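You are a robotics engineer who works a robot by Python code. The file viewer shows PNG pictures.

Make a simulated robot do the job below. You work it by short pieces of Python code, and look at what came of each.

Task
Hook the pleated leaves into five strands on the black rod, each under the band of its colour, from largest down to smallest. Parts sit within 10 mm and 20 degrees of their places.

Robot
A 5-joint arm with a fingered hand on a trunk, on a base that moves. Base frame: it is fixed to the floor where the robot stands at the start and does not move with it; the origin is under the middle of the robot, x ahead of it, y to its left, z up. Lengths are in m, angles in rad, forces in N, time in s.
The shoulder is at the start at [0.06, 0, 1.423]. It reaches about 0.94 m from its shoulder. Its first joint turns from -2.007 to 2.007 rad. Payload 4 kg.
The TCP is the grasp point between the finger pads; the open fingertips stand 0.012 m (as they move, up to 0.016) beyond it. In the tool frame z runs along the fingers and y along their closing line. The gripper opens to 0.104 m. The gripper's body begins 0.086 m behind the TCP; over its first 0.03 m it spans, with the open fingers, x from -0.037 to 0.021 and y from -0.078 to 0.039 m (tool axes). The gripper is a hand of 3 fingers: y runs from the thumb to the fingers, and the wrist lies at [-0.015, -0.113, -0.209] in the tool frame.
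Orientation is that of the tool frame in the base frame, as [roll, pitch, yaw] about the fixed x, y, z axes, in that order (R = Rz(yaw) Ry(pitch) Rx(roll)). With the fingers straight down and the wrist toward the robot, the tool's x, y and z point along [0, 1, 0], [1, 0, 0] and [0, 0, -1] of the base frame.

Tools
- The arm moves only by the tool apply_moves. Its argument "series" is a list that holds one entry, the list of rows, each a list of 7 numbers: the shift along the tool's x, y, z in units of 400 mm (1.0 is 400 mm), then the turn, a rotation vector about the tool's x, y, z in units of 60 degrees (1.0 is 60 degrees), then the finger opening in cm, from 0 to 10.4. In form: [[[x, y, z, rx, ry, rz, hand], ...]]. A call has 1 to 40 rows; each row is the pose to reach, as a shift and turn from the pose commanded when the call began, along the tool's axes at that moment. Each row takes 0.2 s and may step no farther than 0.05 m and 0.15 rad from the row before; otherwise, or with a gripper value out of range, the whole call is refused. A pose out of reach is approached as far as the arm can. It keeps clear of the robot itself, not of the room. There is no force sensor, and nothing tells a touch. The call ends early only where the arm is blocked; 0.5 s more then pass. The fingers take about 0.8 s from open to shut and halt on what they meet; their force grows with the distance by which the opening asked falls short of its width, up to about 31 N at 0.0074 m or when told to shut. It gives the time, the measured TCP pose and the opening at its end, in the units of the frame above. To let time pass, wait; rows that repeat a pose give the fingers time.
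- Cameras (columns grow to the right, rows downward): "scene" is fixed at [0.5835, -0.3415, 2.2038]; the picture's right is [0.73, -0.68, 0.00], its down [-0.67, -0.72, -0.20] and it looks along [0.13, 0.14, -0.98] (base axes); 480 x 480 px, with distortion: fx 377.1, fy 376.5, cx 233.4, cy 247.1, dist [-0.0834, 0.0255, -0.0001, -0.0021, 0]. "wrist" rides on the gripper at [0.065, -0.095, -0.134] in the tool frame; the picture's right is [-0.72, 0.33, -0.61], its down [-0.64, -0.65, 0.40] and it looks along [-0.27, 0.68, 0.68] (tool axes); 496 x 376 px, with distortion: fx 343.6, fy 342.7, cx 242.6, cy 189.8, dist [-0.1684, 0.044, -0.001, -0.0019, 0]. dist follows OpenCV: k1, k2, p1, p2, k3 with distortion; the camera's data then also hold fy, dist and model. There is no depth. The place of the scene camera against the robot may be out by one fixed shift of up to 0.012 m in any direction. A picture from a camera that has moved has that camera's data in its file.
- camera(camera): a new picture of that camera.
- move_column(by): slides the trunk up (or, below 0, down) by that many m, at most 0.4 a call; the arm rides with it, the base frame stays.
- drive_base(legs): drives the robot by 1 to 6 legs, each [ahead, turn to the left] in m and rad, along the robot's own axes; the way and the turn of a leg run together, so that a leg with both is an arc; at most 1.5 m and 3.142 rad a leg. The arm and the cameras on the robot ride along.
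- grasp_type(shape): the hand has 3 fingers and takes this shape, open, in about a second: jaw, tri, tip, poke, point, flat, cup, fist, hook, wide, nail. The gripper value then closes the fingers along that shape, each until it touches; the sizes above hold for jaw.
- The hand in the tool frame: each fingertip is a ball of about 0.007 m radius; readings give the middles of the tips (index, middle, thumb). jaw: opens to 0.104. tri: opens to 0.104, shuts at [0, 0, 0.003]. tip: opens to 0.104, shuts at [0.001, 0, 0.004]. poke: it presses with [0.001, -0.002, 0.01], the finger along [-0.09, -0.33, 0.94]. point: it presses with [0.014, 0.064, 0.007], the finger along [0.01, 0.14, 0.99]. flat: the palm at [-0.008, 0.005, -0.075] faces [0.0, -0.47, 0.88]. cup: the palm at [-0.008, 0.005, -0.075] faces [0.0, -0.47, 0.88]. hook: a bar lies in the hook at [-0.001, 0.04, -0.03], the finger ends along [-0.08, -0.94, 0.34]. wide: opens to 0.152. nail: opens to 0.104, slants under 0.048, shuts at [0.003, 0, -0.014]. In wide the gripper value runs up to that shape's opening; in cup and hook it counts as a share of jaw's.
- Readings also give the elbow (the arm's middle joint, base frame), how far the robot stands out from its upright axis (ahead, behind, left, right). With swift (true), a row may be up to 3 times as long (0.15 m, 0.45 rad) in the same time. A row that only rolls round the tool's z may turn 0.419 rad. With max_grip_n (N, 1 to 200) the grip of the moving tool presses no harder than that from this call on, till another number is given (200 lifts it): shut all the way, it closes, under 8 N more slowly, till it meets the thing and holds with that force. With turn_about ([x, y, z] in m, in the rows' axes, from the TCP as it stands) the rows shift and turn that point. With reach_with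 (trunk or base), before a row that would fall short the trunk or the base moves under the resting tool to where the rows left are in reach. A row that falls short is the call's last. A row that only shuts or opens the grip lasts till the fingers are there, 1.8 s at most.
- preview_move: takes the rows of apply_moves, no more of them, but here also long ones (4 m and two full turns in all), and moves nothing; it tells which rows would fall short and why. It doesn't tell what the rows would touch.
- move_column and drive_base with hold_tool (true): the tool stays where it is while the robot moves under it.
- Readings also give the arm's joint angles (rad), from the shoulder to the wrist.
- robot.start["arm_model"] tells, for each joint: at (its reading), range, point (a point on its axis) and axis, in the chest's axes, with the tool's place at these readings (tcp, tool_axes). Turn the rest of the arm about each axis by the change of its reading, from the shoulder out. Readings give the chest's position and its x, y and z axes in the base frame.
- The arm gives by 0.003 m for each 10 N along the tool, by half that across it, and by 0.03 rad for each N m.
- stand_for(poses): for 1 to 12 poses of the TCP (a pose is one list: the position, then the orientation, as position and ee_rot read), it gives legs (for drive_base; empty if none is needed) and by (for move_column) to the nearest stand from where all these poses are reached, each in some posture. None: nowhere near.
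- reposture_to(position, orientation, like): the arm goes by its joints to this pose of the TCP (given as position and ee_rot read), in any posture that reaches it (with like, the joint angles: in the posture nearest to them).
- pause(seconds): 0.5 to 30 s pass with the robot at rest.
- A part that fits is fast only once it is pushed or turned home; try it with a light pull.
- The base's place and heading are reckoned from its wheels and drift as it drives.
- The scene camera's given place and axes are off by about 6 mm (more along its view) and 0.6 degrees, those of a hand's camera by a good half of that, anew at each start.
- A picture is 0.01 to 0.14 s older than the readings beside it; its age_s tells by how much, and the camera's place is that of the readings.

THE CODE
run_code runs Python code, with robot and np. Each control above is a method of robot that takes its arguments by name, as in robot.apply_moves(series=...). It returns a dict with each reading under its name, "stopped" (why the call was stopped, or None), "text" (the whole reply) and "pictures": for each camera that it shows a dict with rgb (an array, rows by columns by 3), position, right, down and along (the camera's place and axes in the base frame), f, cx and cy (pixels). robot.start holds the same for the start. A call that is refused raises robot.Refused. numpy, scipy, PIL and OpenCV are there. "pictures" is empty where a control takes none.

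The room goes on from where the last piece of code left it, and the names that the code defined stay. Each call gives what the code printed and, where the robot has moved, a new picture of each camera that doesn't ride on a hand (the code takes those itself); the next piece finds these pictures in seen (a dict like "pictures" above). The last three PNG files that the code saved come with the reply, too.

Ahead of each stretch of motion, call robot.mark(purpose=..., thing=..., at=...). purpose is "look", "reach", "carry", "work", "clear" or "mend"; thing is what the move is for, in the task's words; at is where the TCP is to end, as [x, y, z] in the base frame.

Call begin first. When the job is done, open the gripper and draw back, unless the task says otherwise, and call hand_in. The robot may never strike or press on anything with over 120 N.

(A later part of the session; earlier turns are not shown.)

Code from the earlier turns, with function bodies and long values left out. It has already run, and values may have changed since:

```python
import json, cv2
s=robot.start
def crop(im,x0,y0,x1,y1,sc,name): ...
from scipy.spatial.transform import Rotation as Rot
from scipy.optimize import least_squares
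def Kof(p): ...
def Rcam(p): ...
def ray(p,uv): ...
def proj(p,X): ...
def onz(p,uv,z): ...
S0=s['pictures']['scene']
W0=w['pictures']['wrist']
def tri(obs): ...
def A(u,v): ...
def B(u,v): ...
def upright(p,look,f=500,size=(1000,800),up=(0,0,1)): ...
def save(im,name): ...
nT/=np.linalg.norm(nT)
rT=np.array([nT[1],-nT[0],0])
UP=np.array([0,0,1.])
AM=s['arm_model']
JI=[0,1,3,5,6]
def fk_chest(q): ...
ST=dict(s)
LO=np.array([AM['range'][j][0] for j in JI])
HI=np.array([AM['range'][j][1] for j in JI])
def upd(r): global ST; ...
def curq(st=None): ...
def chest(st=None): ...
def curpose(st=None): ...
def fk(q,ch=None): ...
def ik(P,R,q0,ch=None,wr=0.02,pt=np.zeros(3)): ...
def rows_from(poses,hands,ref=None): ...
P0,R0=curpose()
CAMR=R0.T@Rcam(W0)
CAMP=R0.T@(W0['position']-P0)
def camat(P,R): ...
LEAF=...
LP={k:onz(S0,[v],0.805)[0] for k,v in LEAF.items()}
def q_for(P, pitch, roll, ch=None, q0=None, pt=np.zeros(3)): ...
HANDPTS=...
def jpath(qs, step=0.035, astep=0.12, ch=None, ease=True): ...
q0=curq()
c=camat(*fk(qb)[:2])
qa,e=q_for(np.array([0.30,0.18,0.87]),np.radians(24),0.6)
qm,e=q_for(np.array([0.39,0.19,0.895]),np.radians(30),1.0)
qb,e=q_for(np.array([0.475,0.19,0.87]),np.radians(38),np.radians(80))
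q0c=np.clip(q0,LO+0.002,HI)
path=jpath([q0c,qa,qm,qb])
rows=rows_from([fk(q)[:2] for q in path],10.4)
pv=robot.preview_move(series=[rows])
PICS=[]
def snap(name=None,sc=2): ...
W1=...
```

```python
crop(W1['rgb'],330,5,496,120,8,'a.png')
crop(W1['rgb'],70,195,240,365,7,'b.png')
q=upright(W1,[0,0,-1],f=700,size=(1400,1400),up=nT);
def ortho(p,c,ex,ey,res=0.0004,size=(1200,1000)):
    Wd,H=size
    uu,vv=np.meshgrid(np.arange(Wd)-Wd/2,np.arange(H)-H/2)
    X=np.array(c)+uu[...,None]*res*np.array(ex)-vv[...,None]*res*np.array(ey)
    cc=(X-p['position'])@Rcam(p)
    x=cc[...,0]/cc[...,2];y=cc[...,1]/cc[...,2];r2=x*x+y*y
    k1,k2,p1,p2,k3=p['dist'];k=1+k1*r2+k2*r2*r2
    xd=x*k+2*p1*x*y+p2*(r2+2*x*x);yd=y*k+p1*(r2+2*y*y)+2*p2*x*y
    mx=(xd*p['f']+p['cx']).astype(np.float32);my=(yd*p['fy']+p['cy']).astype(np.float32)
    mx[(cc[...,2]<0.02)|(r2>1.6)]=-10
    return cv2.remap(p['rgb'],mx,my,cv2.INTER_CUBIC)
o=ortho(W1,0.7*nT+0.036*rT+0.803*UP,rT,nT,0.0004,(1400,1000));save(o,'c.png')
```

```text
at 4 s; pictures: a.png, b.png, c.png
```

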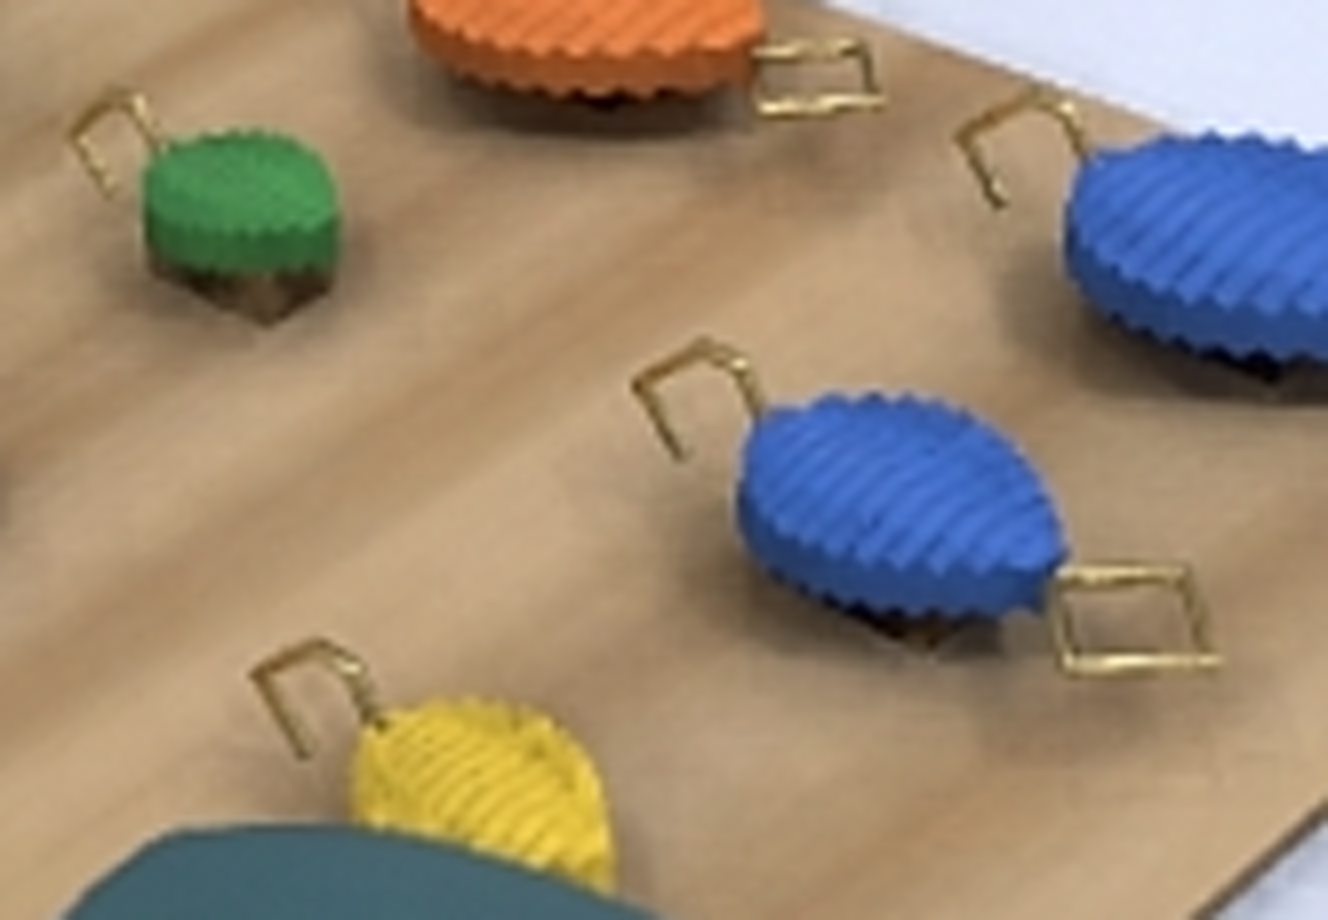

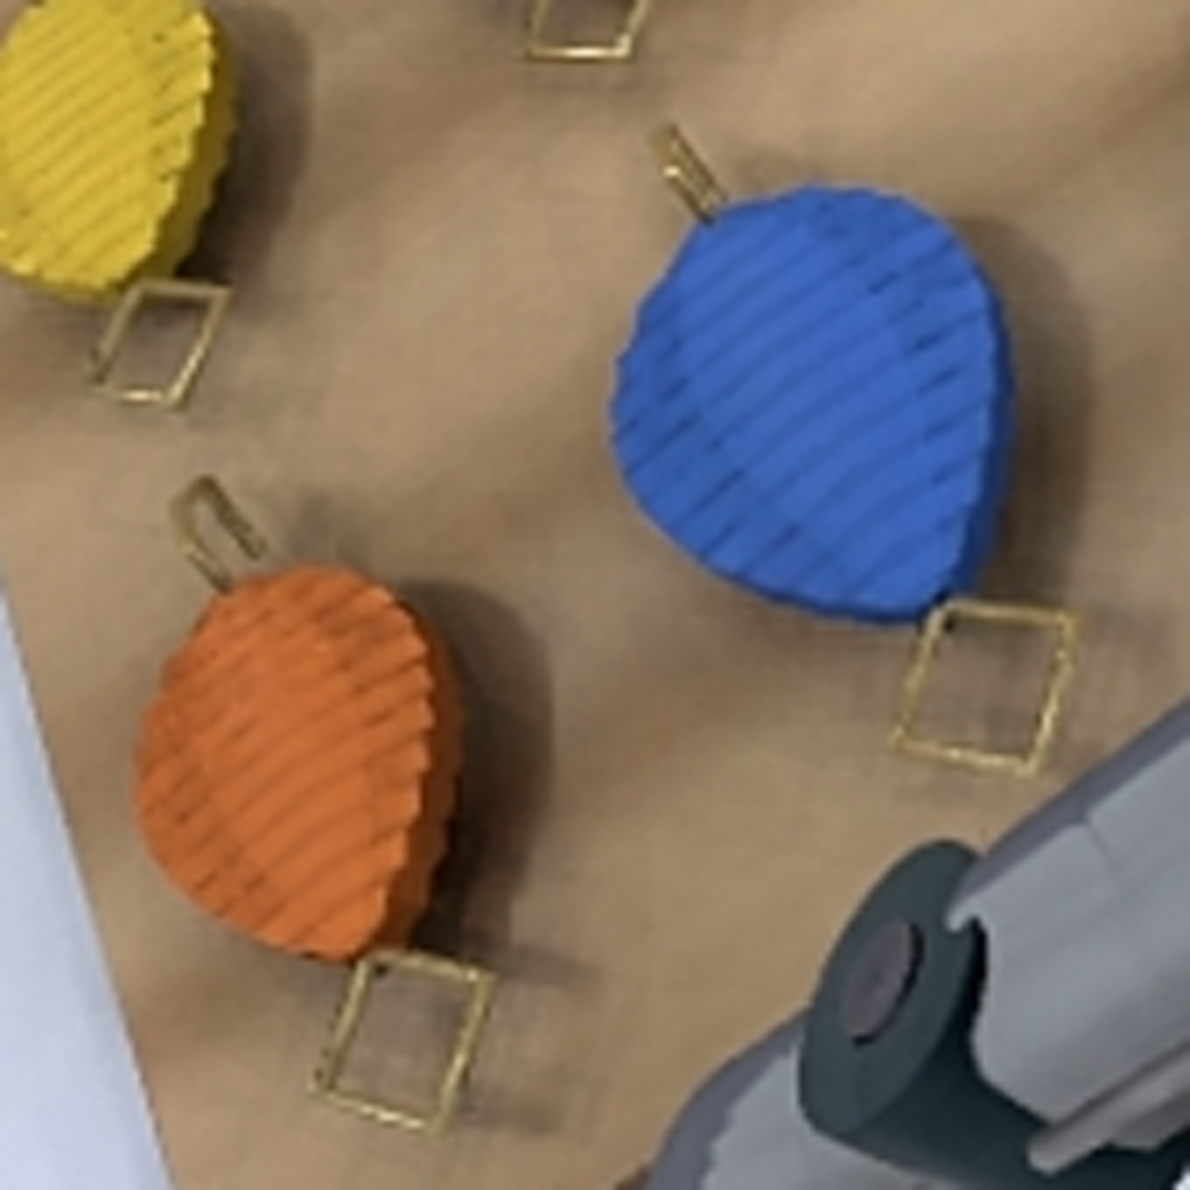

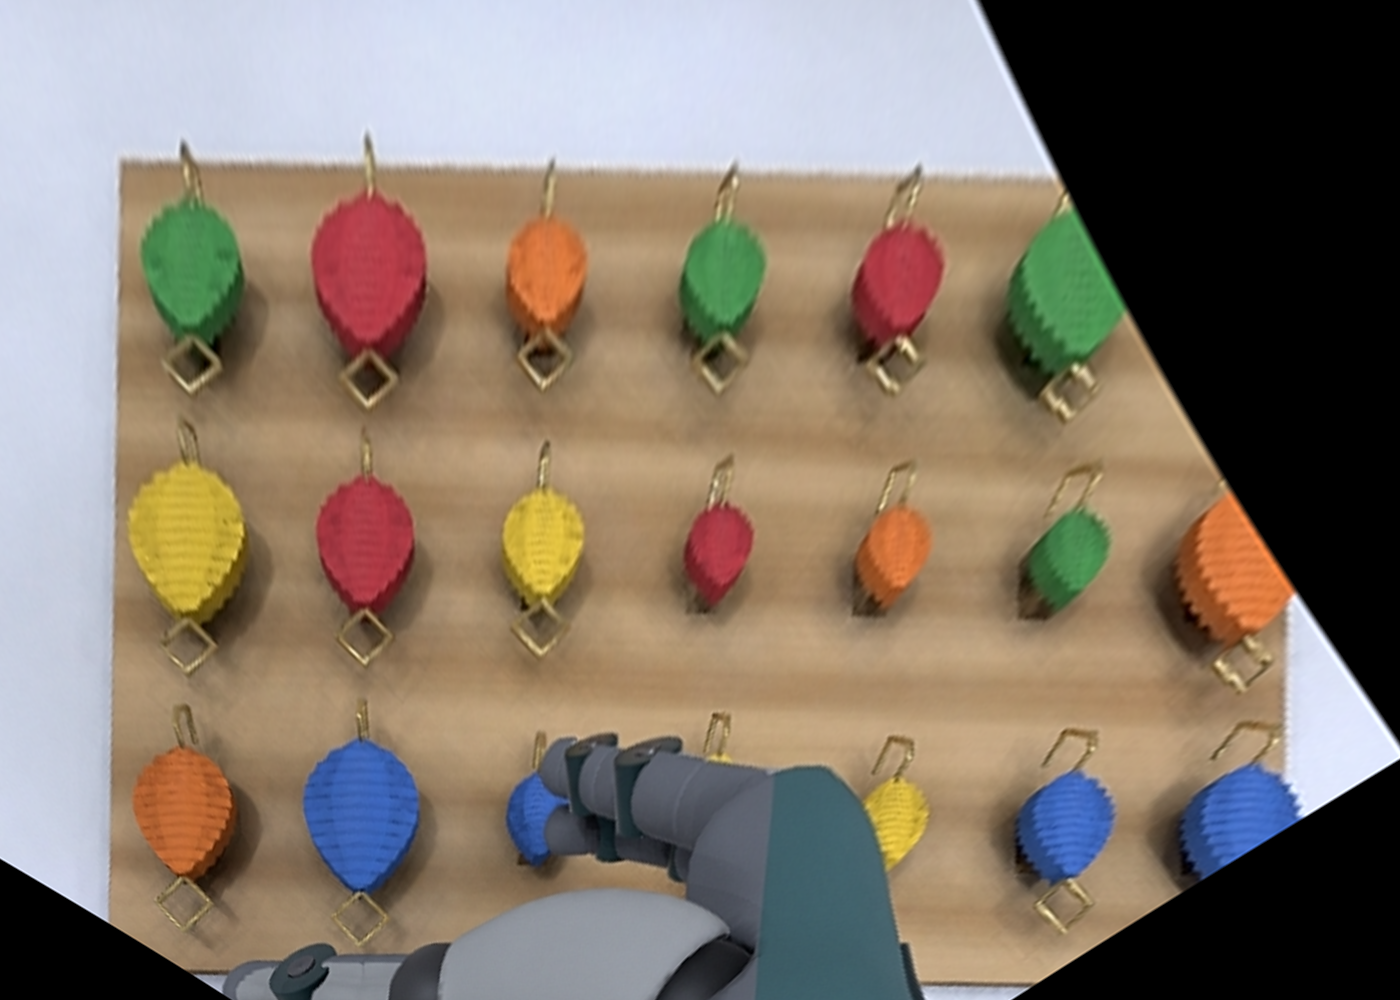

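```python
def Ca(u,v): return (330+(u+.5)/8-.5,5+(v+.5)/8-.5)
def Cb(u,v): return (70+(u+.5)/7-.5,195+(v+.5)/7-.5)
def T(X): X=np.array(X);return np.stack([X@nT,X@rT,X[...,2]],-1)
def F(n,u,z): return n*nT+u*rT+z*UP
print(W1['position'],T(W1['position']))
for z in (0.803,0.798):
    print(z)
    print('b3 ring',T(onz(W1,[Ca(1052,578),Ca(1187,570),Ca(1215,661),Ca(1068,668)],z)))
    print('b1 ring',T(onz(W1,[Cb(943,604),Cb(1076,617),Cb(1031,771),Cb(897,742)],z)))
    print('o2 ring',T(onz(W1,[Cb(372,955),Cb(492,972),Cb(440,1130),Cb(318,1086)],z)))
def onplane(p,uv,P0,N):
    d=ray(p,uv);t=((P0-p['position'])@N)/(d@N);return p['position']+d*t[:,None]
z=0.799
Xr=onz(W1,[Ca(1052,578),Ca(1215,661)],z);ub=T(Xr)[:,1].mean()
print('hook b3',T(onplane(W1,[Ca(762,420),Ca(742,365),Ca(706,343),Ca(636,385),Ca(684,458)],F(0,ub,0),rT)))
def grid(o,res,step=0.005):
    o=o.copy();H,Wd=o.shape[:2];k=step/res
    for i in range(-40,41):
        for j in range(-40,41):
            cv2.circle(o,(int(round(Wd/2+i*k)),int(round(H/2+j*k))),2 if (i==0 or j==0) else 1,(255,0,0) if (i==0 or j==0) else (255,255,255),-1)
    return o
save(grid(ortho(W1,F(0.6,ub,z),nT,UP,0.0001,(1200,500)),0.0001),'a.png')
save(grid(ortho(W1,F(0.58,-0.098,0.802),rT,nT,0.0001,(700,1200)),0.0001),'b.png')
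```

```text
[0.3889 0.1657 1.0214] [ 0.4172 -0.0679  1.0214]
0.803
b3 ring [[0.5484 0.1821 0.803 ]
 [0.5382 0.1928 0.803 ]
 [0.5274 0.1817 0.803 ]
 [0.5382 0.1704 0.803 ]]
b1 ring [[ 0.5433 -0.0996  0.803 ]
 [ 0.533  -0.0888  0.803 ]
 [ 0.5222 -0.1008  0.803 ]
 [ 0.5335 -0.1108  0.803 ]]
o2 ring [[ 0.5491 -0.1705  0.803 ]
 [ 0.5392 -0.1591  0.803 ]
 [ 0.5278 -0.1707  0.803 ]
 [ 0.54   -0.1813  0.803 ]]
0.798
b3 ring [[0.5514 0.1878 0.798 ]
 [0.541  0.1988 0.798 ]
 [0.5299 0.1874 0.798 ]
 [0.541  0.1759 0.798 ]]
b1 ring [[ 0.5462 -0.1003  0.798 ]
 [ 0.5356 -0.0893  0.798 ]
 [ 0.5246 -0.1016  0.798 ]
 [ 0.5362 -0.1118  0.798 ]]
o2 ring [[ 0.5521 -0.1728  0.798 ]
 [ 0.542  -0.1611  0.798 ]
 [ 0.5304 -0.173   0.798 ]
 [ 0.5428 -0.1839  0.798 ]]
hook b3 [[0.5921 0.1865 0.802 ]
 [0.5957 0.1865 0.8083]
 [0.6011 0.1865 0.8092]
 [0.6112 0.1865 0.7988]
 [0.603  0.1865 0.7913]]
at 4 s; pictures: a.png, b.png
```

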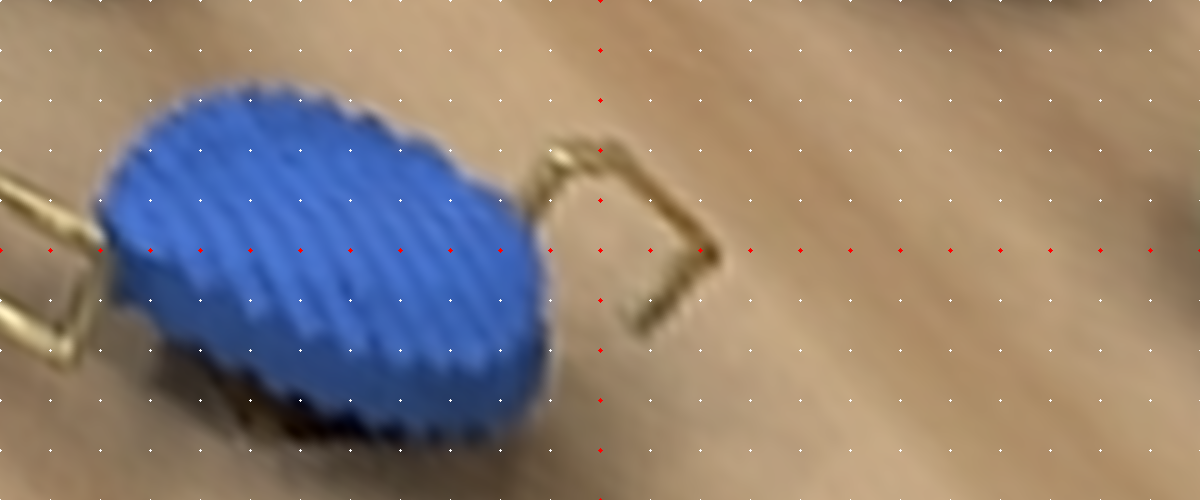

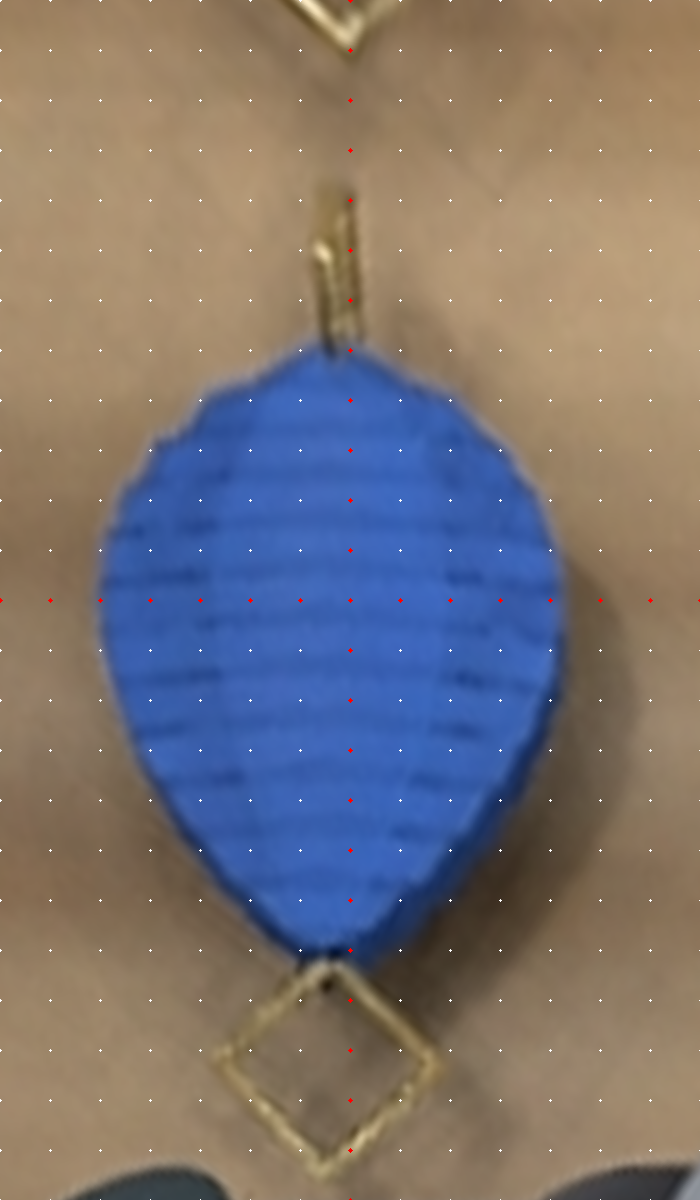

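```python
o=ortho(seen['scene'],F(0.2,0.3,0),rT,nT,0.003,(1100,600))
for u in np.arange(-1.2,1.9,0.2):
    x=int(550+(u-0.3)/0.003);cv2.line(o,(x,0),(x,599),(255,255,0),1);cv2.putText(o,'%.1f'%u,(x+2,590),0,0.45,(255,0,0))
for n in np.arange(-0.6,1.1,0.2):
    y=int(300-(n-0.2)/0.003);cv2.line(o,(0,y),(1099,y),(255,255,0),1);cv2.putText(o,'%.1f'%n,(2,y-2),0,0.45,(255,0,0))
save(o,'a.png')
P,R=curpose();print('cam from reading',P+R@CAMP,'given',W1['position'],'from fk',fk(curq())[0]+fk(curq())[1]@CAMP)
print(R.T@(W1['position']-P), np.degrees(Rot.from_matrix(R@CAMR@Rcam(W1).T).as_rotvec()))
r=robot.camera(camera='wrist');print({k:v for k,v in r.items() if k!='pictures'},r['pictures']['wrist']['position'])
def Gof(lam,th,beta=0):
    # tool axes in leaf axes (X=right, Y=toward hook, Z=face normal)
    lam,th,beta=np.radians([lam,th,beta])
    y=np.array([np.sin(lam),np.cos(lam),0]);wv=np.array([-np.cos(lam),np.sin(lam),0])
    z=-np.cos(th)*np.array([0,0,1.])+np.sin(th)*wv
    G=np.array([np.cross(y,z),y,z]).T
    return G@Rot.from_rotvec([beta,0,0]).as_matrix()
AX=np.array([0,0.6018,0.7987]);WR=np.array([-0.015,-0.113,-0.209])
for lam,th in ((90,35),(70,15),(65,12),(55,12),(55,23),(45,12),(45,5)):
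    G=Gof(lam,th);a=G@AX;wv=G@WR;psi=np.arctan2(a[0],a[1])
    out=[round((D+wv[1])/np.cos(psi),3) for D in (0.51,0.62,0.73)]
    t=''
    for phi in (0,20,40):
        Rl=Rot.from_rotvec([np.radians(90-phi),0,0]).as_matrix();a2=Rl@a;w2=Rl@wv;ps=np.arctan2(a2[0],a2[1])
        t+=' | phi %d az %.0f el %.0f dz %.3f W %.3f'%(phi,np.degrees(ps),np.degrees(np.arcsin(a2[2])),w2[2],(0.765-0.04*np.sin(np.radians(phi))+w2[1])/np.cos(ps))
    print(lam,th,'az %.0f'%np.degrees(psi),out,t)
```

```text
cam from reading [0.3862 0.1661 1.0223] given [0.3889 0.1657 1.0214] from fk [0.3886 0.1652 1.0227]
[ 0.0661 -0.0927 -0.1332] [ 0.0152 -0.0382  0.0183]
{'stopped': None, 'text': 'taken', 'taken': ''} [0.3889 0.1657 1.0214]
90 35 az 53 [np.float64(0.624), np.float64(0.805), np.float64(0.987)]  | phi 0 az 43 el 27 dz -0.132 W 0.818 | phi 20 az 38 el 12 dz -0.069 W 0.702 | phi 40 az 37 el -4 dz 0.003 W 0.664
70 15 az 51 [np.float64(0.647), np.float64(0.822), np.float64(0.997)]  | phi 0 az 33 el 24 dz -0.103 W 0.674 | phi 20 az 30 el 6 dz -0.029 W 0.611 | phi 40 az 30 el -11 dz 0.048 W 0.604
65 12 az 50 [np.float64(0.632), np.float64(0.801), np.float64(0.971)]  | phi 0 az 31 el 24 dz -0.100 W 0.660 | phi 20 az 29 el 7 dz -0.026 W 0.601 | phi 40 az 29 el -11 dz 0.052 W 0.595
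55 12 az 40 [np.float64(0.516), np.float64(0.658), np.float64(0.801)]  | phi 0 az 27 el 29 dz -0.112 W 0.633 | phi 20 az 24 el 11 dz -0.037 W 0.573 | phi 40 az 24 el -8 dz 0.043 W 0.560
55 23 az 28 [np.float64(0.414), np.float64(0.538), np.float64(0.662)]  | phi 0 az 23 el 37 dz -0.143 W 0.629 | phi 20 az 19 el 18 dz -0.071 W 0.559 | phi 40 az 18 el -1 dz 0.010 W 0.531
45 12 az 30 [np.float64(0.447), np.float64(0.574), np.float64(0.7)]  | phi 0 az 22 el 33 dz -0.121 W 0.606 | phi 20 az 19 el 14 dz -0.045 W 0.549 | phi 40 az 18 el -5 dz 0.037 W 0.533
45 5 az 38 [np.float64(0.519), np.float64(0.659), np.float64(0.8)]  | phi 0 az 25 el 28 dz -0.103 W 0.617 | phi 20 az 22 el 10 dz -0.026 W 0.564 | phi 40 az 22 el -8 dz 0.054 W 0.556
at 4 s; pictures: a.png
```

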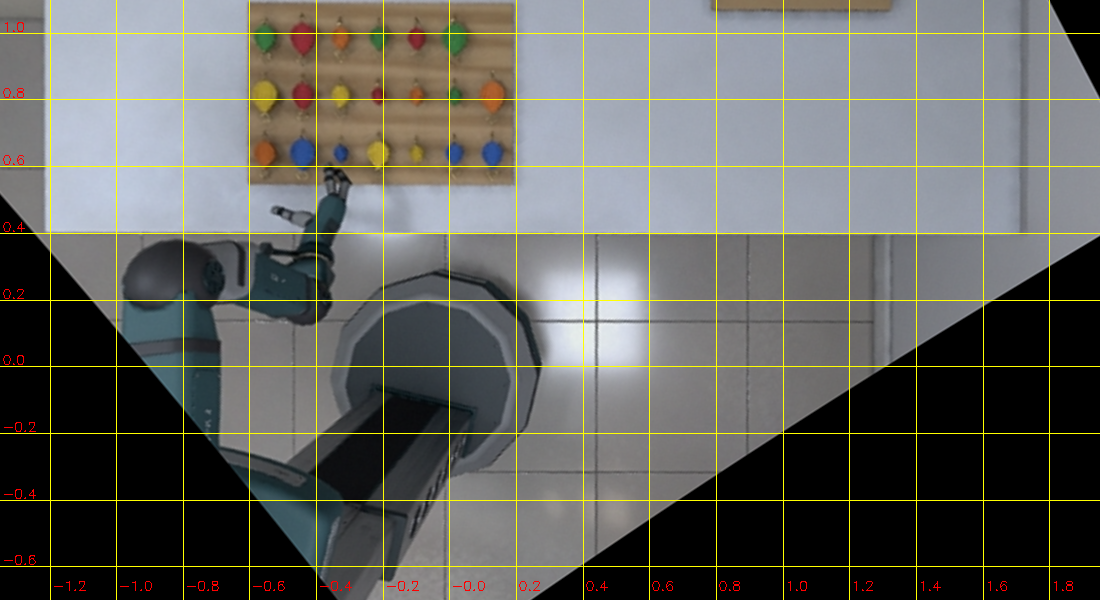

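```python
h=-1.342
def arc(x,y,th,d,a):
    if abs(a)<1e-9: return x+d*np.cos(th),y+d*np.sin(th),th
    R=d/a;return x+R*(np.sin(th+a)-np.sin(th)),y-R*(np.cos(th+a)-np.cos(th)),th+a
b=arc(0,0,0,0.115,h);print(T([b[0],b[1],0]))
b2=arc(*b,-0.67,0);print(T([b2[0],b2[1],0]))
robot.mark(purpose='reach',thing='largest blue leaf',at=[0.54,0.25,0.80])
r=upd(robot.drive_base(legs=[[0.115,h],[-0.67,0]]));print(r['text'])
print(T(np.array(r['chest position'])))
W2=snap('a.png',2)
```

```text
[0.0652 0.0843 0.    ]
[ 0.0736 -0.5857  0.    ]
clock: 10.5
position: [0.2199, 0.1605, 0.8688]
ee_rot: [-2.718, -0.888, -0.698]
finger_gap: 0.1035
shape: jaw
fingertips: [[0.005, 0.0578, 0.0022], [-0.0109, 0.0592, 0.0039], [0.0003, -0.0584, 0.0023]]
joint angles: [-0.347, 1.656, 0.0, 1.792, 0.0, -1.215, 1.395]
elbow: [0.1241, 0.2345, 1.3546]
trunk travel left (down, up): [-0.936, 0.054]
robot x, y, heading: [-0.0748, 0.5784, -1.325]
stands out: [0.536, 0.286, 0.326, 0.326]
chest position: [-0.0783, 0.5755, 1.4224]
chest axes: [[0.2407, -0.9706, 0.0012], [0.9706, 0.2407, -0.0001], [-0.0002, 0.0012, 1.0]]
[ 0.0615 -0.5775  1.4224]
at 10 s; pictures: scene, a.png
```

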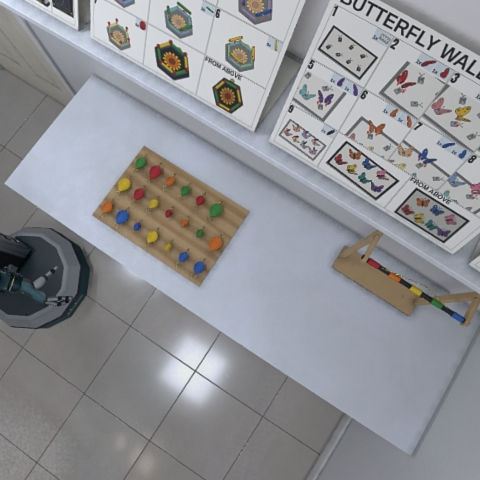

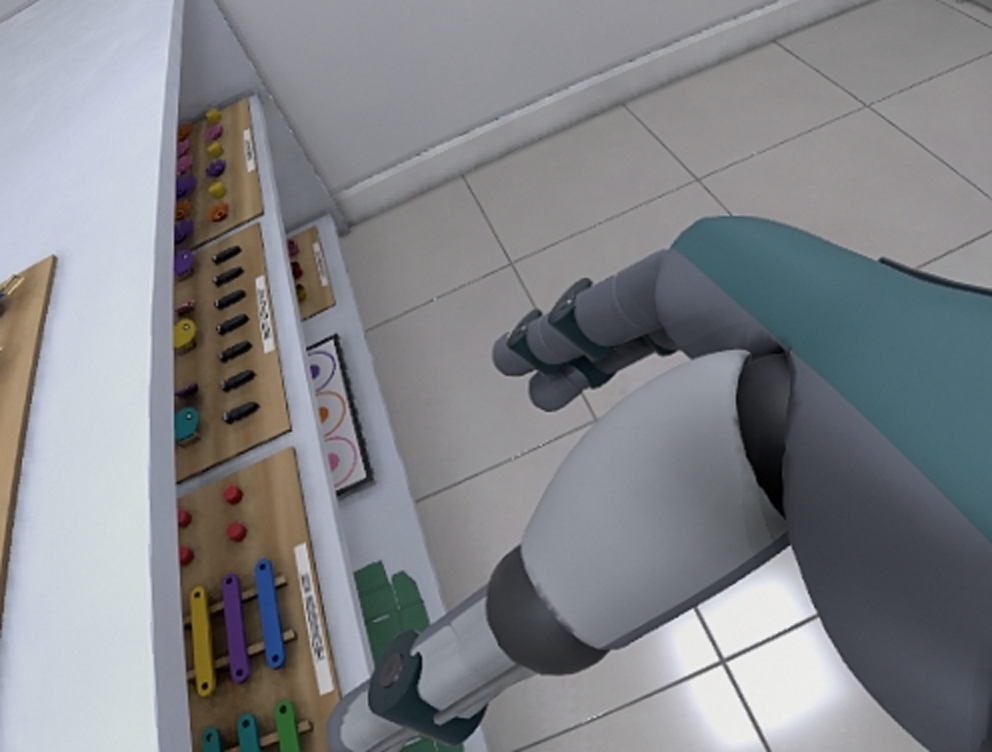

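```python
o=ortho(W2,F(0.2,0.4,0.0),rT,nT,0.002,(1100,600))
for u in np.arange(-0.6,1.5,0.2):
    x=int(550+(u-0.4)/0.002);cv2.line(o,(x,0),(x,599),(255,255,0),1);cv2.putText(o,'%.1f'%u,(x+2,590),0,0.45,(255,0,0))
for n in np.arange(-0.3,0.8,0.1):
    y=int(300-(n-0.2)/0.002);cv2.line(o,(0,y),(1099,y),(255,255,0),1);cv2.putText(o,'%.1f'%n,(2,y-2),0,0.45,(255,0,0))
save(o,'a.png')
print(T(onz(W2,[(84,10),(78,100),(75,200),(76,300),(79,370)],0.78)))
print(T(W2['position']))
def toolcam(p=None): return dict(W0,position=CAMP.copy(),right=CAMR[:,0],down=CAMR[:,1],along=CAMR[:,2],rgb=None if p is None else p['rgb'])
def overlay(p,cam,pts=(),circ=(),lines=(),box=(0,0,496,376),sc=3):
    x0,y0,x1,y1=box
    o=cv2.resize(p['rgb'][y0:y1,x0:x1],None,fx=sc,fy=sc,interpolation=cv2.INTER_CUBIC)
    tp=lambda uv:(int(round(((uv[0]-x0+.5)*sc-.5)*8)),int(round(((uv[1]-y0+.5)*sc-.5)*8)))
    for X in pts: cv2.circle(o,tp(proj(cam,X)[0]),16,(255,0,0),-1,cv2.LINE_AA,3)
    for X,rad in circ:
        d=(np.array(X)-cam['position'])@cam['along'];cv2.circle(o,tp(proj(cam,X)[0]),int(rad/d*cam['f']*sc*8),(255,255,0),1,cv2.LINE_AA,3)
    for Ls in lines:
        uv=proj(cam,Ls)
        for a,b in zip(uv[:-1],uv[1:]): cv2.line(o,tp(a),tp(b),(255,0,255),1,cv2.LINE_AA,3)
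    return o
save(overlay(W2,toolcam(),pts=ST['fingertips'],circ=[(t,0.007) for t in ST['fingertips']],box=(150,120,330,376),sc=5),'b.png')
```

```text
[[ 0.4188  0.7378  0.78  ]
 [ 0.4175  0.3114  0.78  ]
 [ 0.4176  0.098   0.78  ]
 [ 0.4183 -0.0273  0.78  ]
 [ 0.4189 -0.0915  0.78  ]]
[ 0.2277 -0.1893  1.0225]
at 10 s; pictures: a.png, b.png
```

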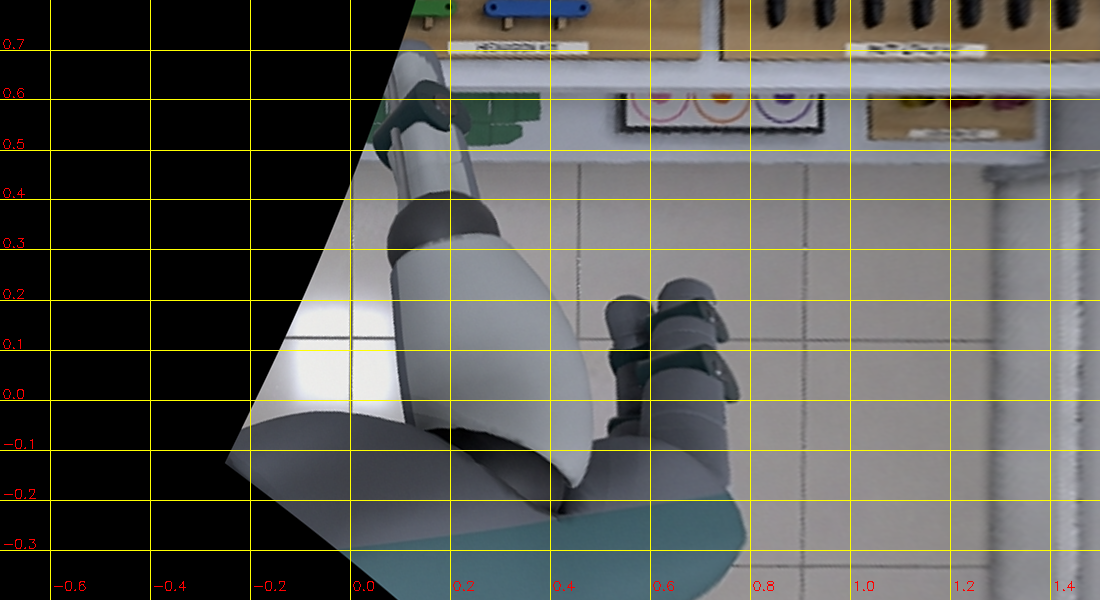

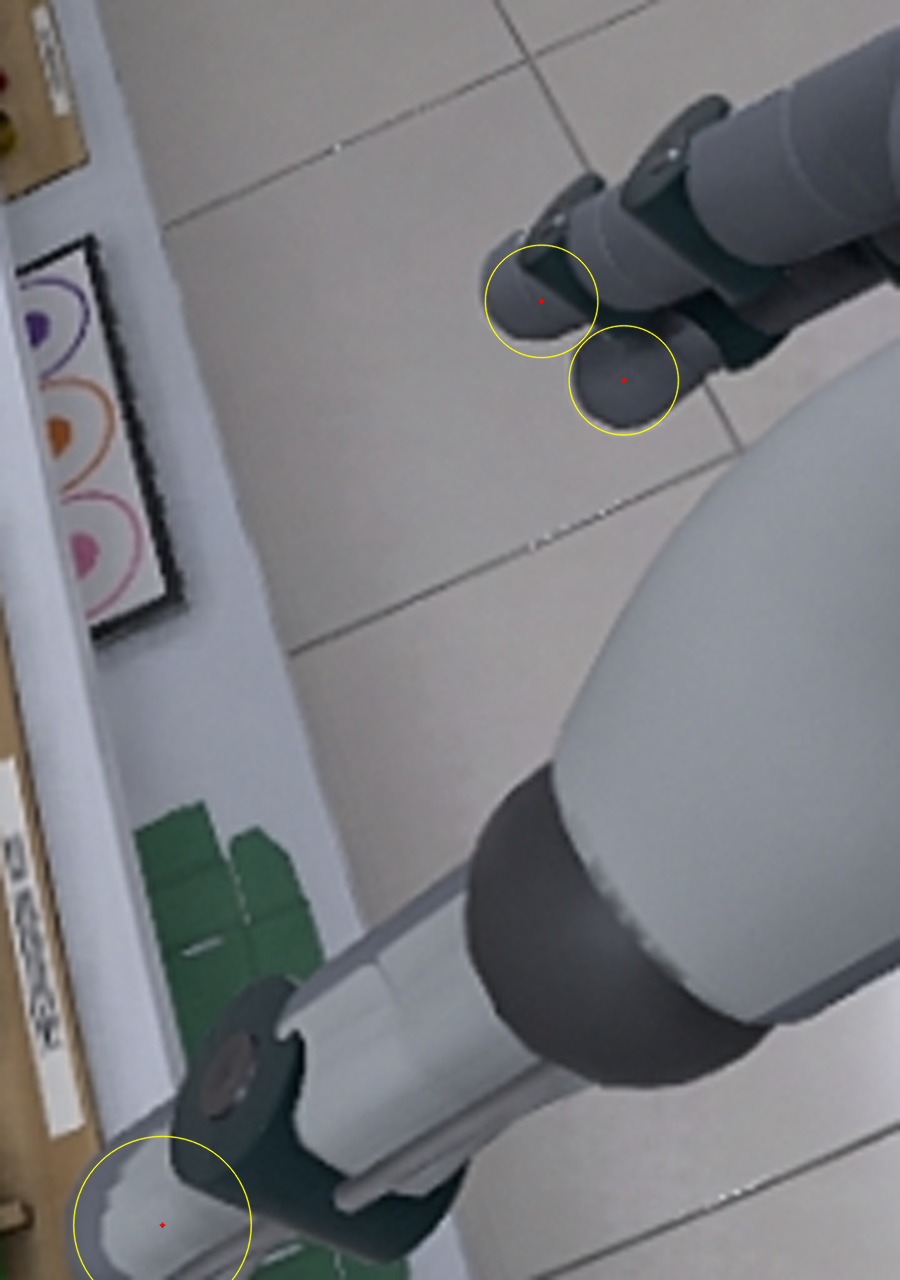

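```python
import time
# table frame: X right, Y depth, Z up
O2T=[np.array([rT,nT,UP]),np.array([0,0.018,0.])]
def t2o(X): return O2T[0].T@(np.array(X)-O2T[1])
QC=curq().copy();HAND=10.4
def tool_of(p):
    R=Rot.from_matrix(Rcam(p)).as_matrix()@CAMR.T;R=Rot.from_matrix(R).as_matrix();return p['position']-R@CAMP,R
def chest_from(P,R,q):
    p,r,_=fk_chest(q);cR=R@r.T;return (P-cR@p,cR)
Pw,Rw=tool_of(W2)
cp,cR=chest();print('chest read',cp,'virtual',chest_from(Pw,Rw,QC)[0],np.degrees(Rot.from_matrix(chest_from(Pw,Rw,QC)[1]@cR.T).as_rotvec()))
CH=(O2T[0]@cp+O2T[1],O2T[0]@cR)
print(CH)
def run(path,hands,grip=None,check=True):
    global QC,HAND
    I=(np.zeros(3),np.eye(3))
    if np.isscalar(hands): hands=np.linspace(HAND,hands,len(path)+1)[1:]
    assert len(path)<=40
    for q in path: assert (q>=LO).all() and (q<=HI).all(),q
    rows=rows_from([fk(q,I)[:2] for q in path],hands,ref=fk(QC,I)[:2])
    if check:
        pv=robot.preview_move(series=[rows])
        if 'would fall short' in pv['text']: raise RuntimeError(pv['text'])
    kw={} if grip is None else dict(max_grip_n=grip)
    r=upd(robot.apply_moves(series=[rows],**kw))
    QC=np.array(path[-1]).copy();HAND=float(hands[-1])
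    if r['stopped']: print('STOPPED',r['stopped']);print(r['text'])
    print('t',r['clock'],'dq',(curq()-QC).round(4),'gap',r['finger_gap'],'trunk',r['trunk travel left (down, up)'])
    return r
def show(path,ch):
    for q in path:
        P,R,pts=fk(q,ch);H=P+HANDPTS@R.T;print(q.round(2),P,'min z',H[:,2].min().round(3),'wrist',pts[3].round(2),'elbow',pts[2].round(2))
G=Gof(55,12);b1=np.array([-0.10,0.58,0.80])
qg,e,ea=ik(b1,G,[-0.8,1.8,0.6,0.1,0.5],CH);print(qg,e,ea)
Pp=b1-0.13*(G@AX)+[0,0,0.0]
qp,e,ea=ik(Pp,G,qg,CH);print(qp,e,ea)
path=jpath([QC,qp]);show(path,CH)
```

```text
chest read [-0.0783  0.5755  1.4224] virtual [-0.0779  0.5762  1.4223] [-0.0355 -0.0268 -0.0802]
(array([-0.5775,  0.0795,  1.4224]), array([[ 1.    , -0.0017, -0.0012],
       [ 0.0017,  1.    ,  0.0001],
       [ 0.0012, -0.0001,  1.    ]]))
[-0.8364  1.8681  0.737  -0.1365  0.3066] 9.968428028358791e-06 1.5439551086961487
[-0.8305  1.3979  1.5493 -0.4785  0.3018] 1.287498422531281e-05 1.7543968674767583
[-0.38  1.64  1.77 -1.16  1.31] [-0.1005  0.2899  0.8679] min z 0.839 wrist [-0.26  0.18  1.01] elbow [-0.21  0.21  1.36]
[-0.42  1.62  1.75 -1.1   1.22] [-0.0996  0.31    0.8668] min z 0.84 wrist [-0.25  0.2   1.02] elbow [-0.21  0.22  1.37]
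[-0.46  1.6   1.74 -1.04  1.14] [-0.0998  0.33    0.8664] min z 0.842 wrist [-0.24  0.22  1.02] elbow [-0.21  0.23  1.38]
[-0.5   1.58  1.72 -0.99  1.05] [-0.1009  0.3498  0.8667] min z 0.845 wrist [-0.23  0.23  1.03] elbow [-0.22  0.24  1.38]
[-0.54  1.56  1.7  -0.93  0.97] [-0.103   0.3696  0.8677] min z 0.848 wrist [-0.23  0.25  1.03] elbow [-0.23  0.25  1.39]
[-0.57  1.54  1.68 -0.87  0.89] [-0.1061  0.3891  0.8694] min z 0.851 wrist [-0.22  0.27  1.04] elbow [-0.23  0.26  1.4 ]
[-0.61  1.52  1.66 -0.81  0.8 ] [-0.11    0.4084  0.8718] min z 0.855 wrist [-0.22  0.29  1.05] elbow [-0.24  0.28  1.4 ]
[-0.65  1.5   1.64 -0.76  0.72] [-0.1149  0.4274  0.8749] min z 0.86 wrist [-0.21  0.31  1.06] elbow [-0.25  0.29  1.41]
[-0.68  1.48  1.62 -0.7   0.63] [-0.1206  0.4461  0.8788] min z 0.865 wrist [-0.21  0.33  1.07] elbow [-0.25  0.3   1.42]
[-0.72  1.46  1.6  -0.65  0.55] [-0.1272  0.4645  0.8834] min z 0.87 wrist [-0.21  0.35  1.07] elbow [-0.26  0.31  1.42]
[-0.76  1.44  1.59 -0.59  0.47] [-0.1346  0.4825  0.8887] min z 0.876 wrist [-0.21  0.37  1.08] elbow [-0.27  0.31  1.43]
[-0.79  1.42  1.57 -0.53  0.38] [-0.1428  0.5002  0.8948] min z 0.883 wrist [-0.21  0.39  1.09] elbow [-0.28  0.32  1.44]
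[-0.83  1.4   1.55 -0.48  0.3 ] [-0.1517  0.5175  0.9016] min z 0.89 wrist [-0.22  0.41  1.1 ] elbow [-0.29  0.33  1.44]
at 10 s; pictures: none, as the robot has not moved
```

```python
def snap(name=None,sc=2):
    r=robot.camera(camera='wrist');p=r['pictures']['wrist'];p['st']={k:v for k,v in ST.items() if k not in('pictures','text')};p['qc']=QC.copy();p['i']=len(PICS);PICS.append(p)
    if name: crop(p['rgb'],0,0,496,376,sc,name)
    return p
robot.mark(purpose='reach',thing='largest blue leaf',at=t2o(b1).tolist())
run(path[:7],8.6)
W3=snap('a.png',2)
run(path[7:],7.2)
W4=snap('b.png',2)
for p in (W3,W4):
    Pw,Rw=tool_of(p);c=chest_from(Pw,Rw,p['qc']);print(c[0],np.degrees(Rot.from_matrix(c[1]@cR.T).as_rotvec()),p['st']['chest position'],p['st']['robot x, y, heading'])
print(ST['fingertips'])
```

```text
t 12.4 dq [ 0.0007  0.0012 -0.0001  0.0048 -0.003 ] gap 0.0841 trunk [-0.936, 0.054]
t 14.0 dq [ 0.0015 -0.0019  0.0007  0.0035  0.0002] gap 0.0719 trunk [-0.936, 0.054]
[-0.0773  0.5724  1.4235] [0.1391 0.2269 0.0408] [-0.0773, 0.5746, 1.4223] [-0.0748, 0.5784, -1.325]
[-0.0768  0.5726  1.4249] [ 0.211   0.1227 -0.0284] [-0.0771, 0.5749, 1.4223] [-0.0748, 0.5784, -1.325]
[[0.0061, 0.0429, 0.0043], [-0.0109, 0.0442, 0.004], [-0.0002, -0.043, 0.0039]]
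at 14 s; pictures: scene, a.png, b.png
```

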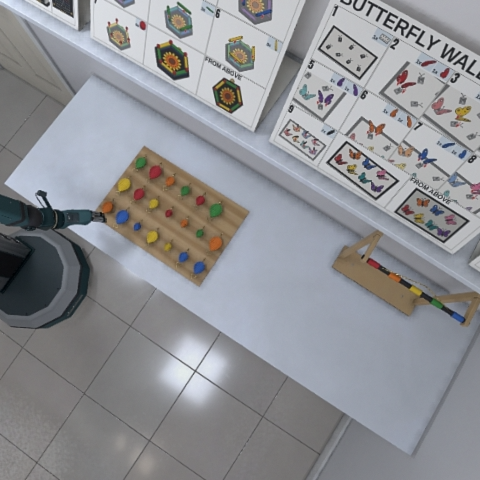

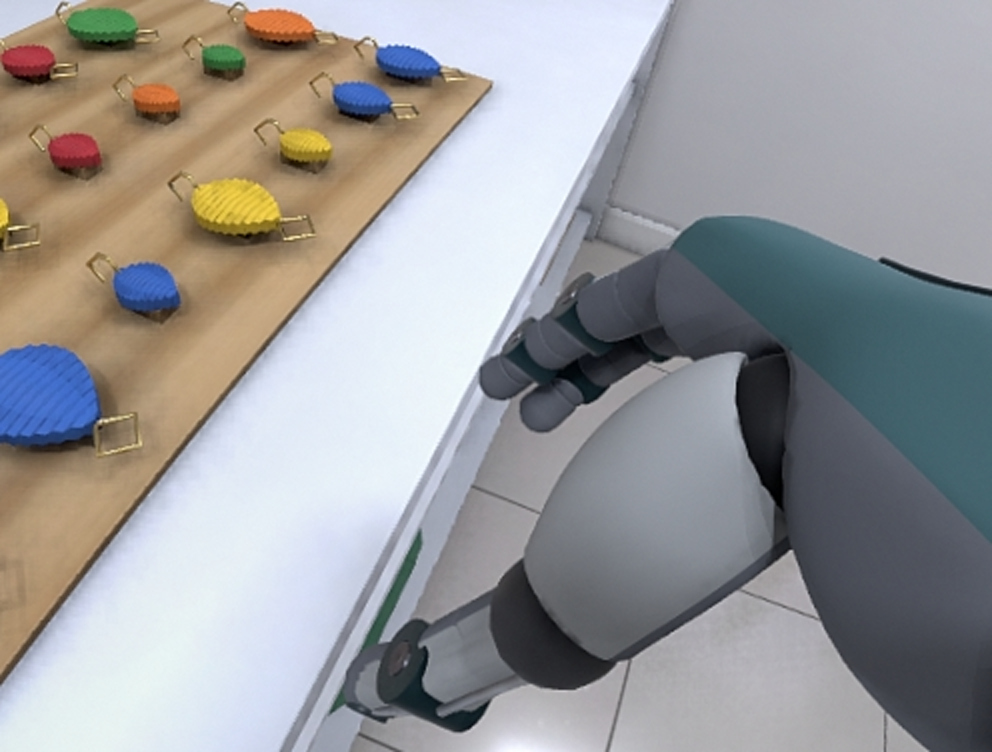

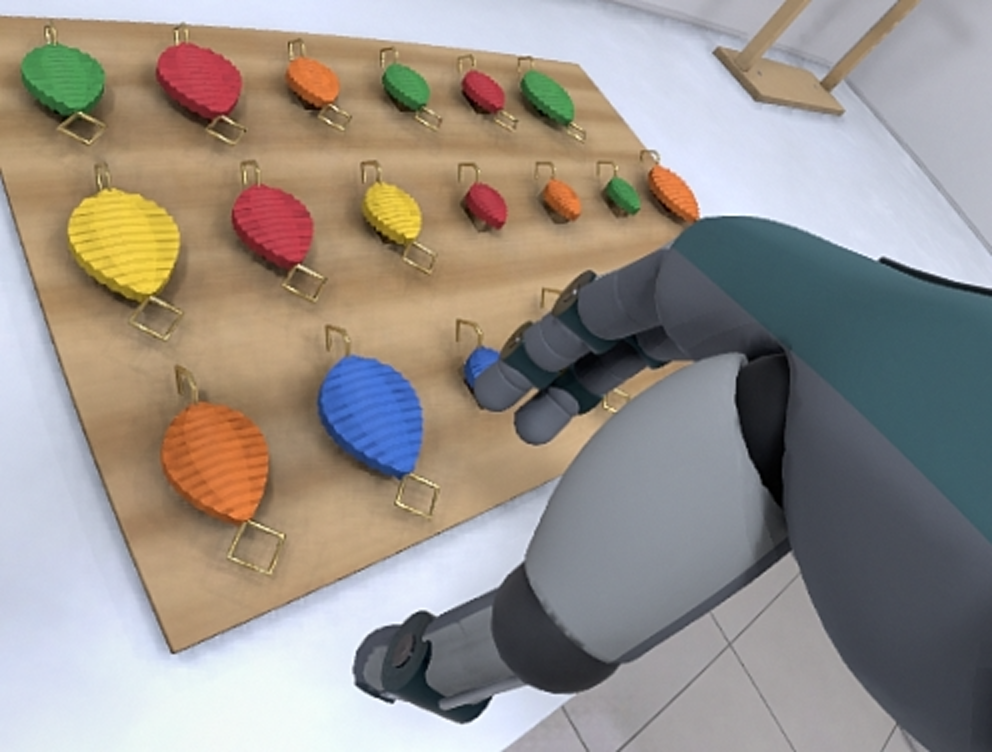

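```python
from scipy import ndimage as ndi
def wire_map(p,k=11):
    if ('D',k) in p: return p[('D',k)]
    im=p['rgb'];B_=cv2.medianBlur(im,k)
    lab=cv2.cvtColor(im.astype(np.float32)/255,cv2.COLOR_RGB2Lab);lb=cv2.cvtColor(B_.astype(np.float32)/255,cv2.COLOR_RGB2Lab)
    d=lab-lb
    D=np.sqrt(d[...,0]**2+(1.5*d[...,2])**2+(1.5*d[...,1])**2)
    D=np.minimum(D,25);p[('D',k)]=cv2.GaussianBlur(D,(0,0),0.8);return p[('D',k)]
def inT(p,O=None):
    O=O or O2T
    return dict(p,position=O[0]@p['position']+O[1],right=O[0]@p['right'],down=O[0]@p['down'],along=O[0]@p['along'])
EX,EY,EZ=np.eye(3)
D=wire_map(W4);save(cv2.resize(np.clip(D*12,0,255).astype(np.uint8),None,fx=2,fy=2,interpolation=cv2.INTER_CUBIC),'a.png')
O0=[O2T[0],np.zeros(3)]
ims=[ortho(inT(p,O),[0.036,0.68,0.80],EX,EY,0.0005,(1100,700)) for p,O in ((W1,O0),(W3,O2T),(W4,O2T))]
save(np.vstack([ims[1][100:],ims[2]]),'b.png')
```

```text
at 14 s; pictures: a.png, b.png
```

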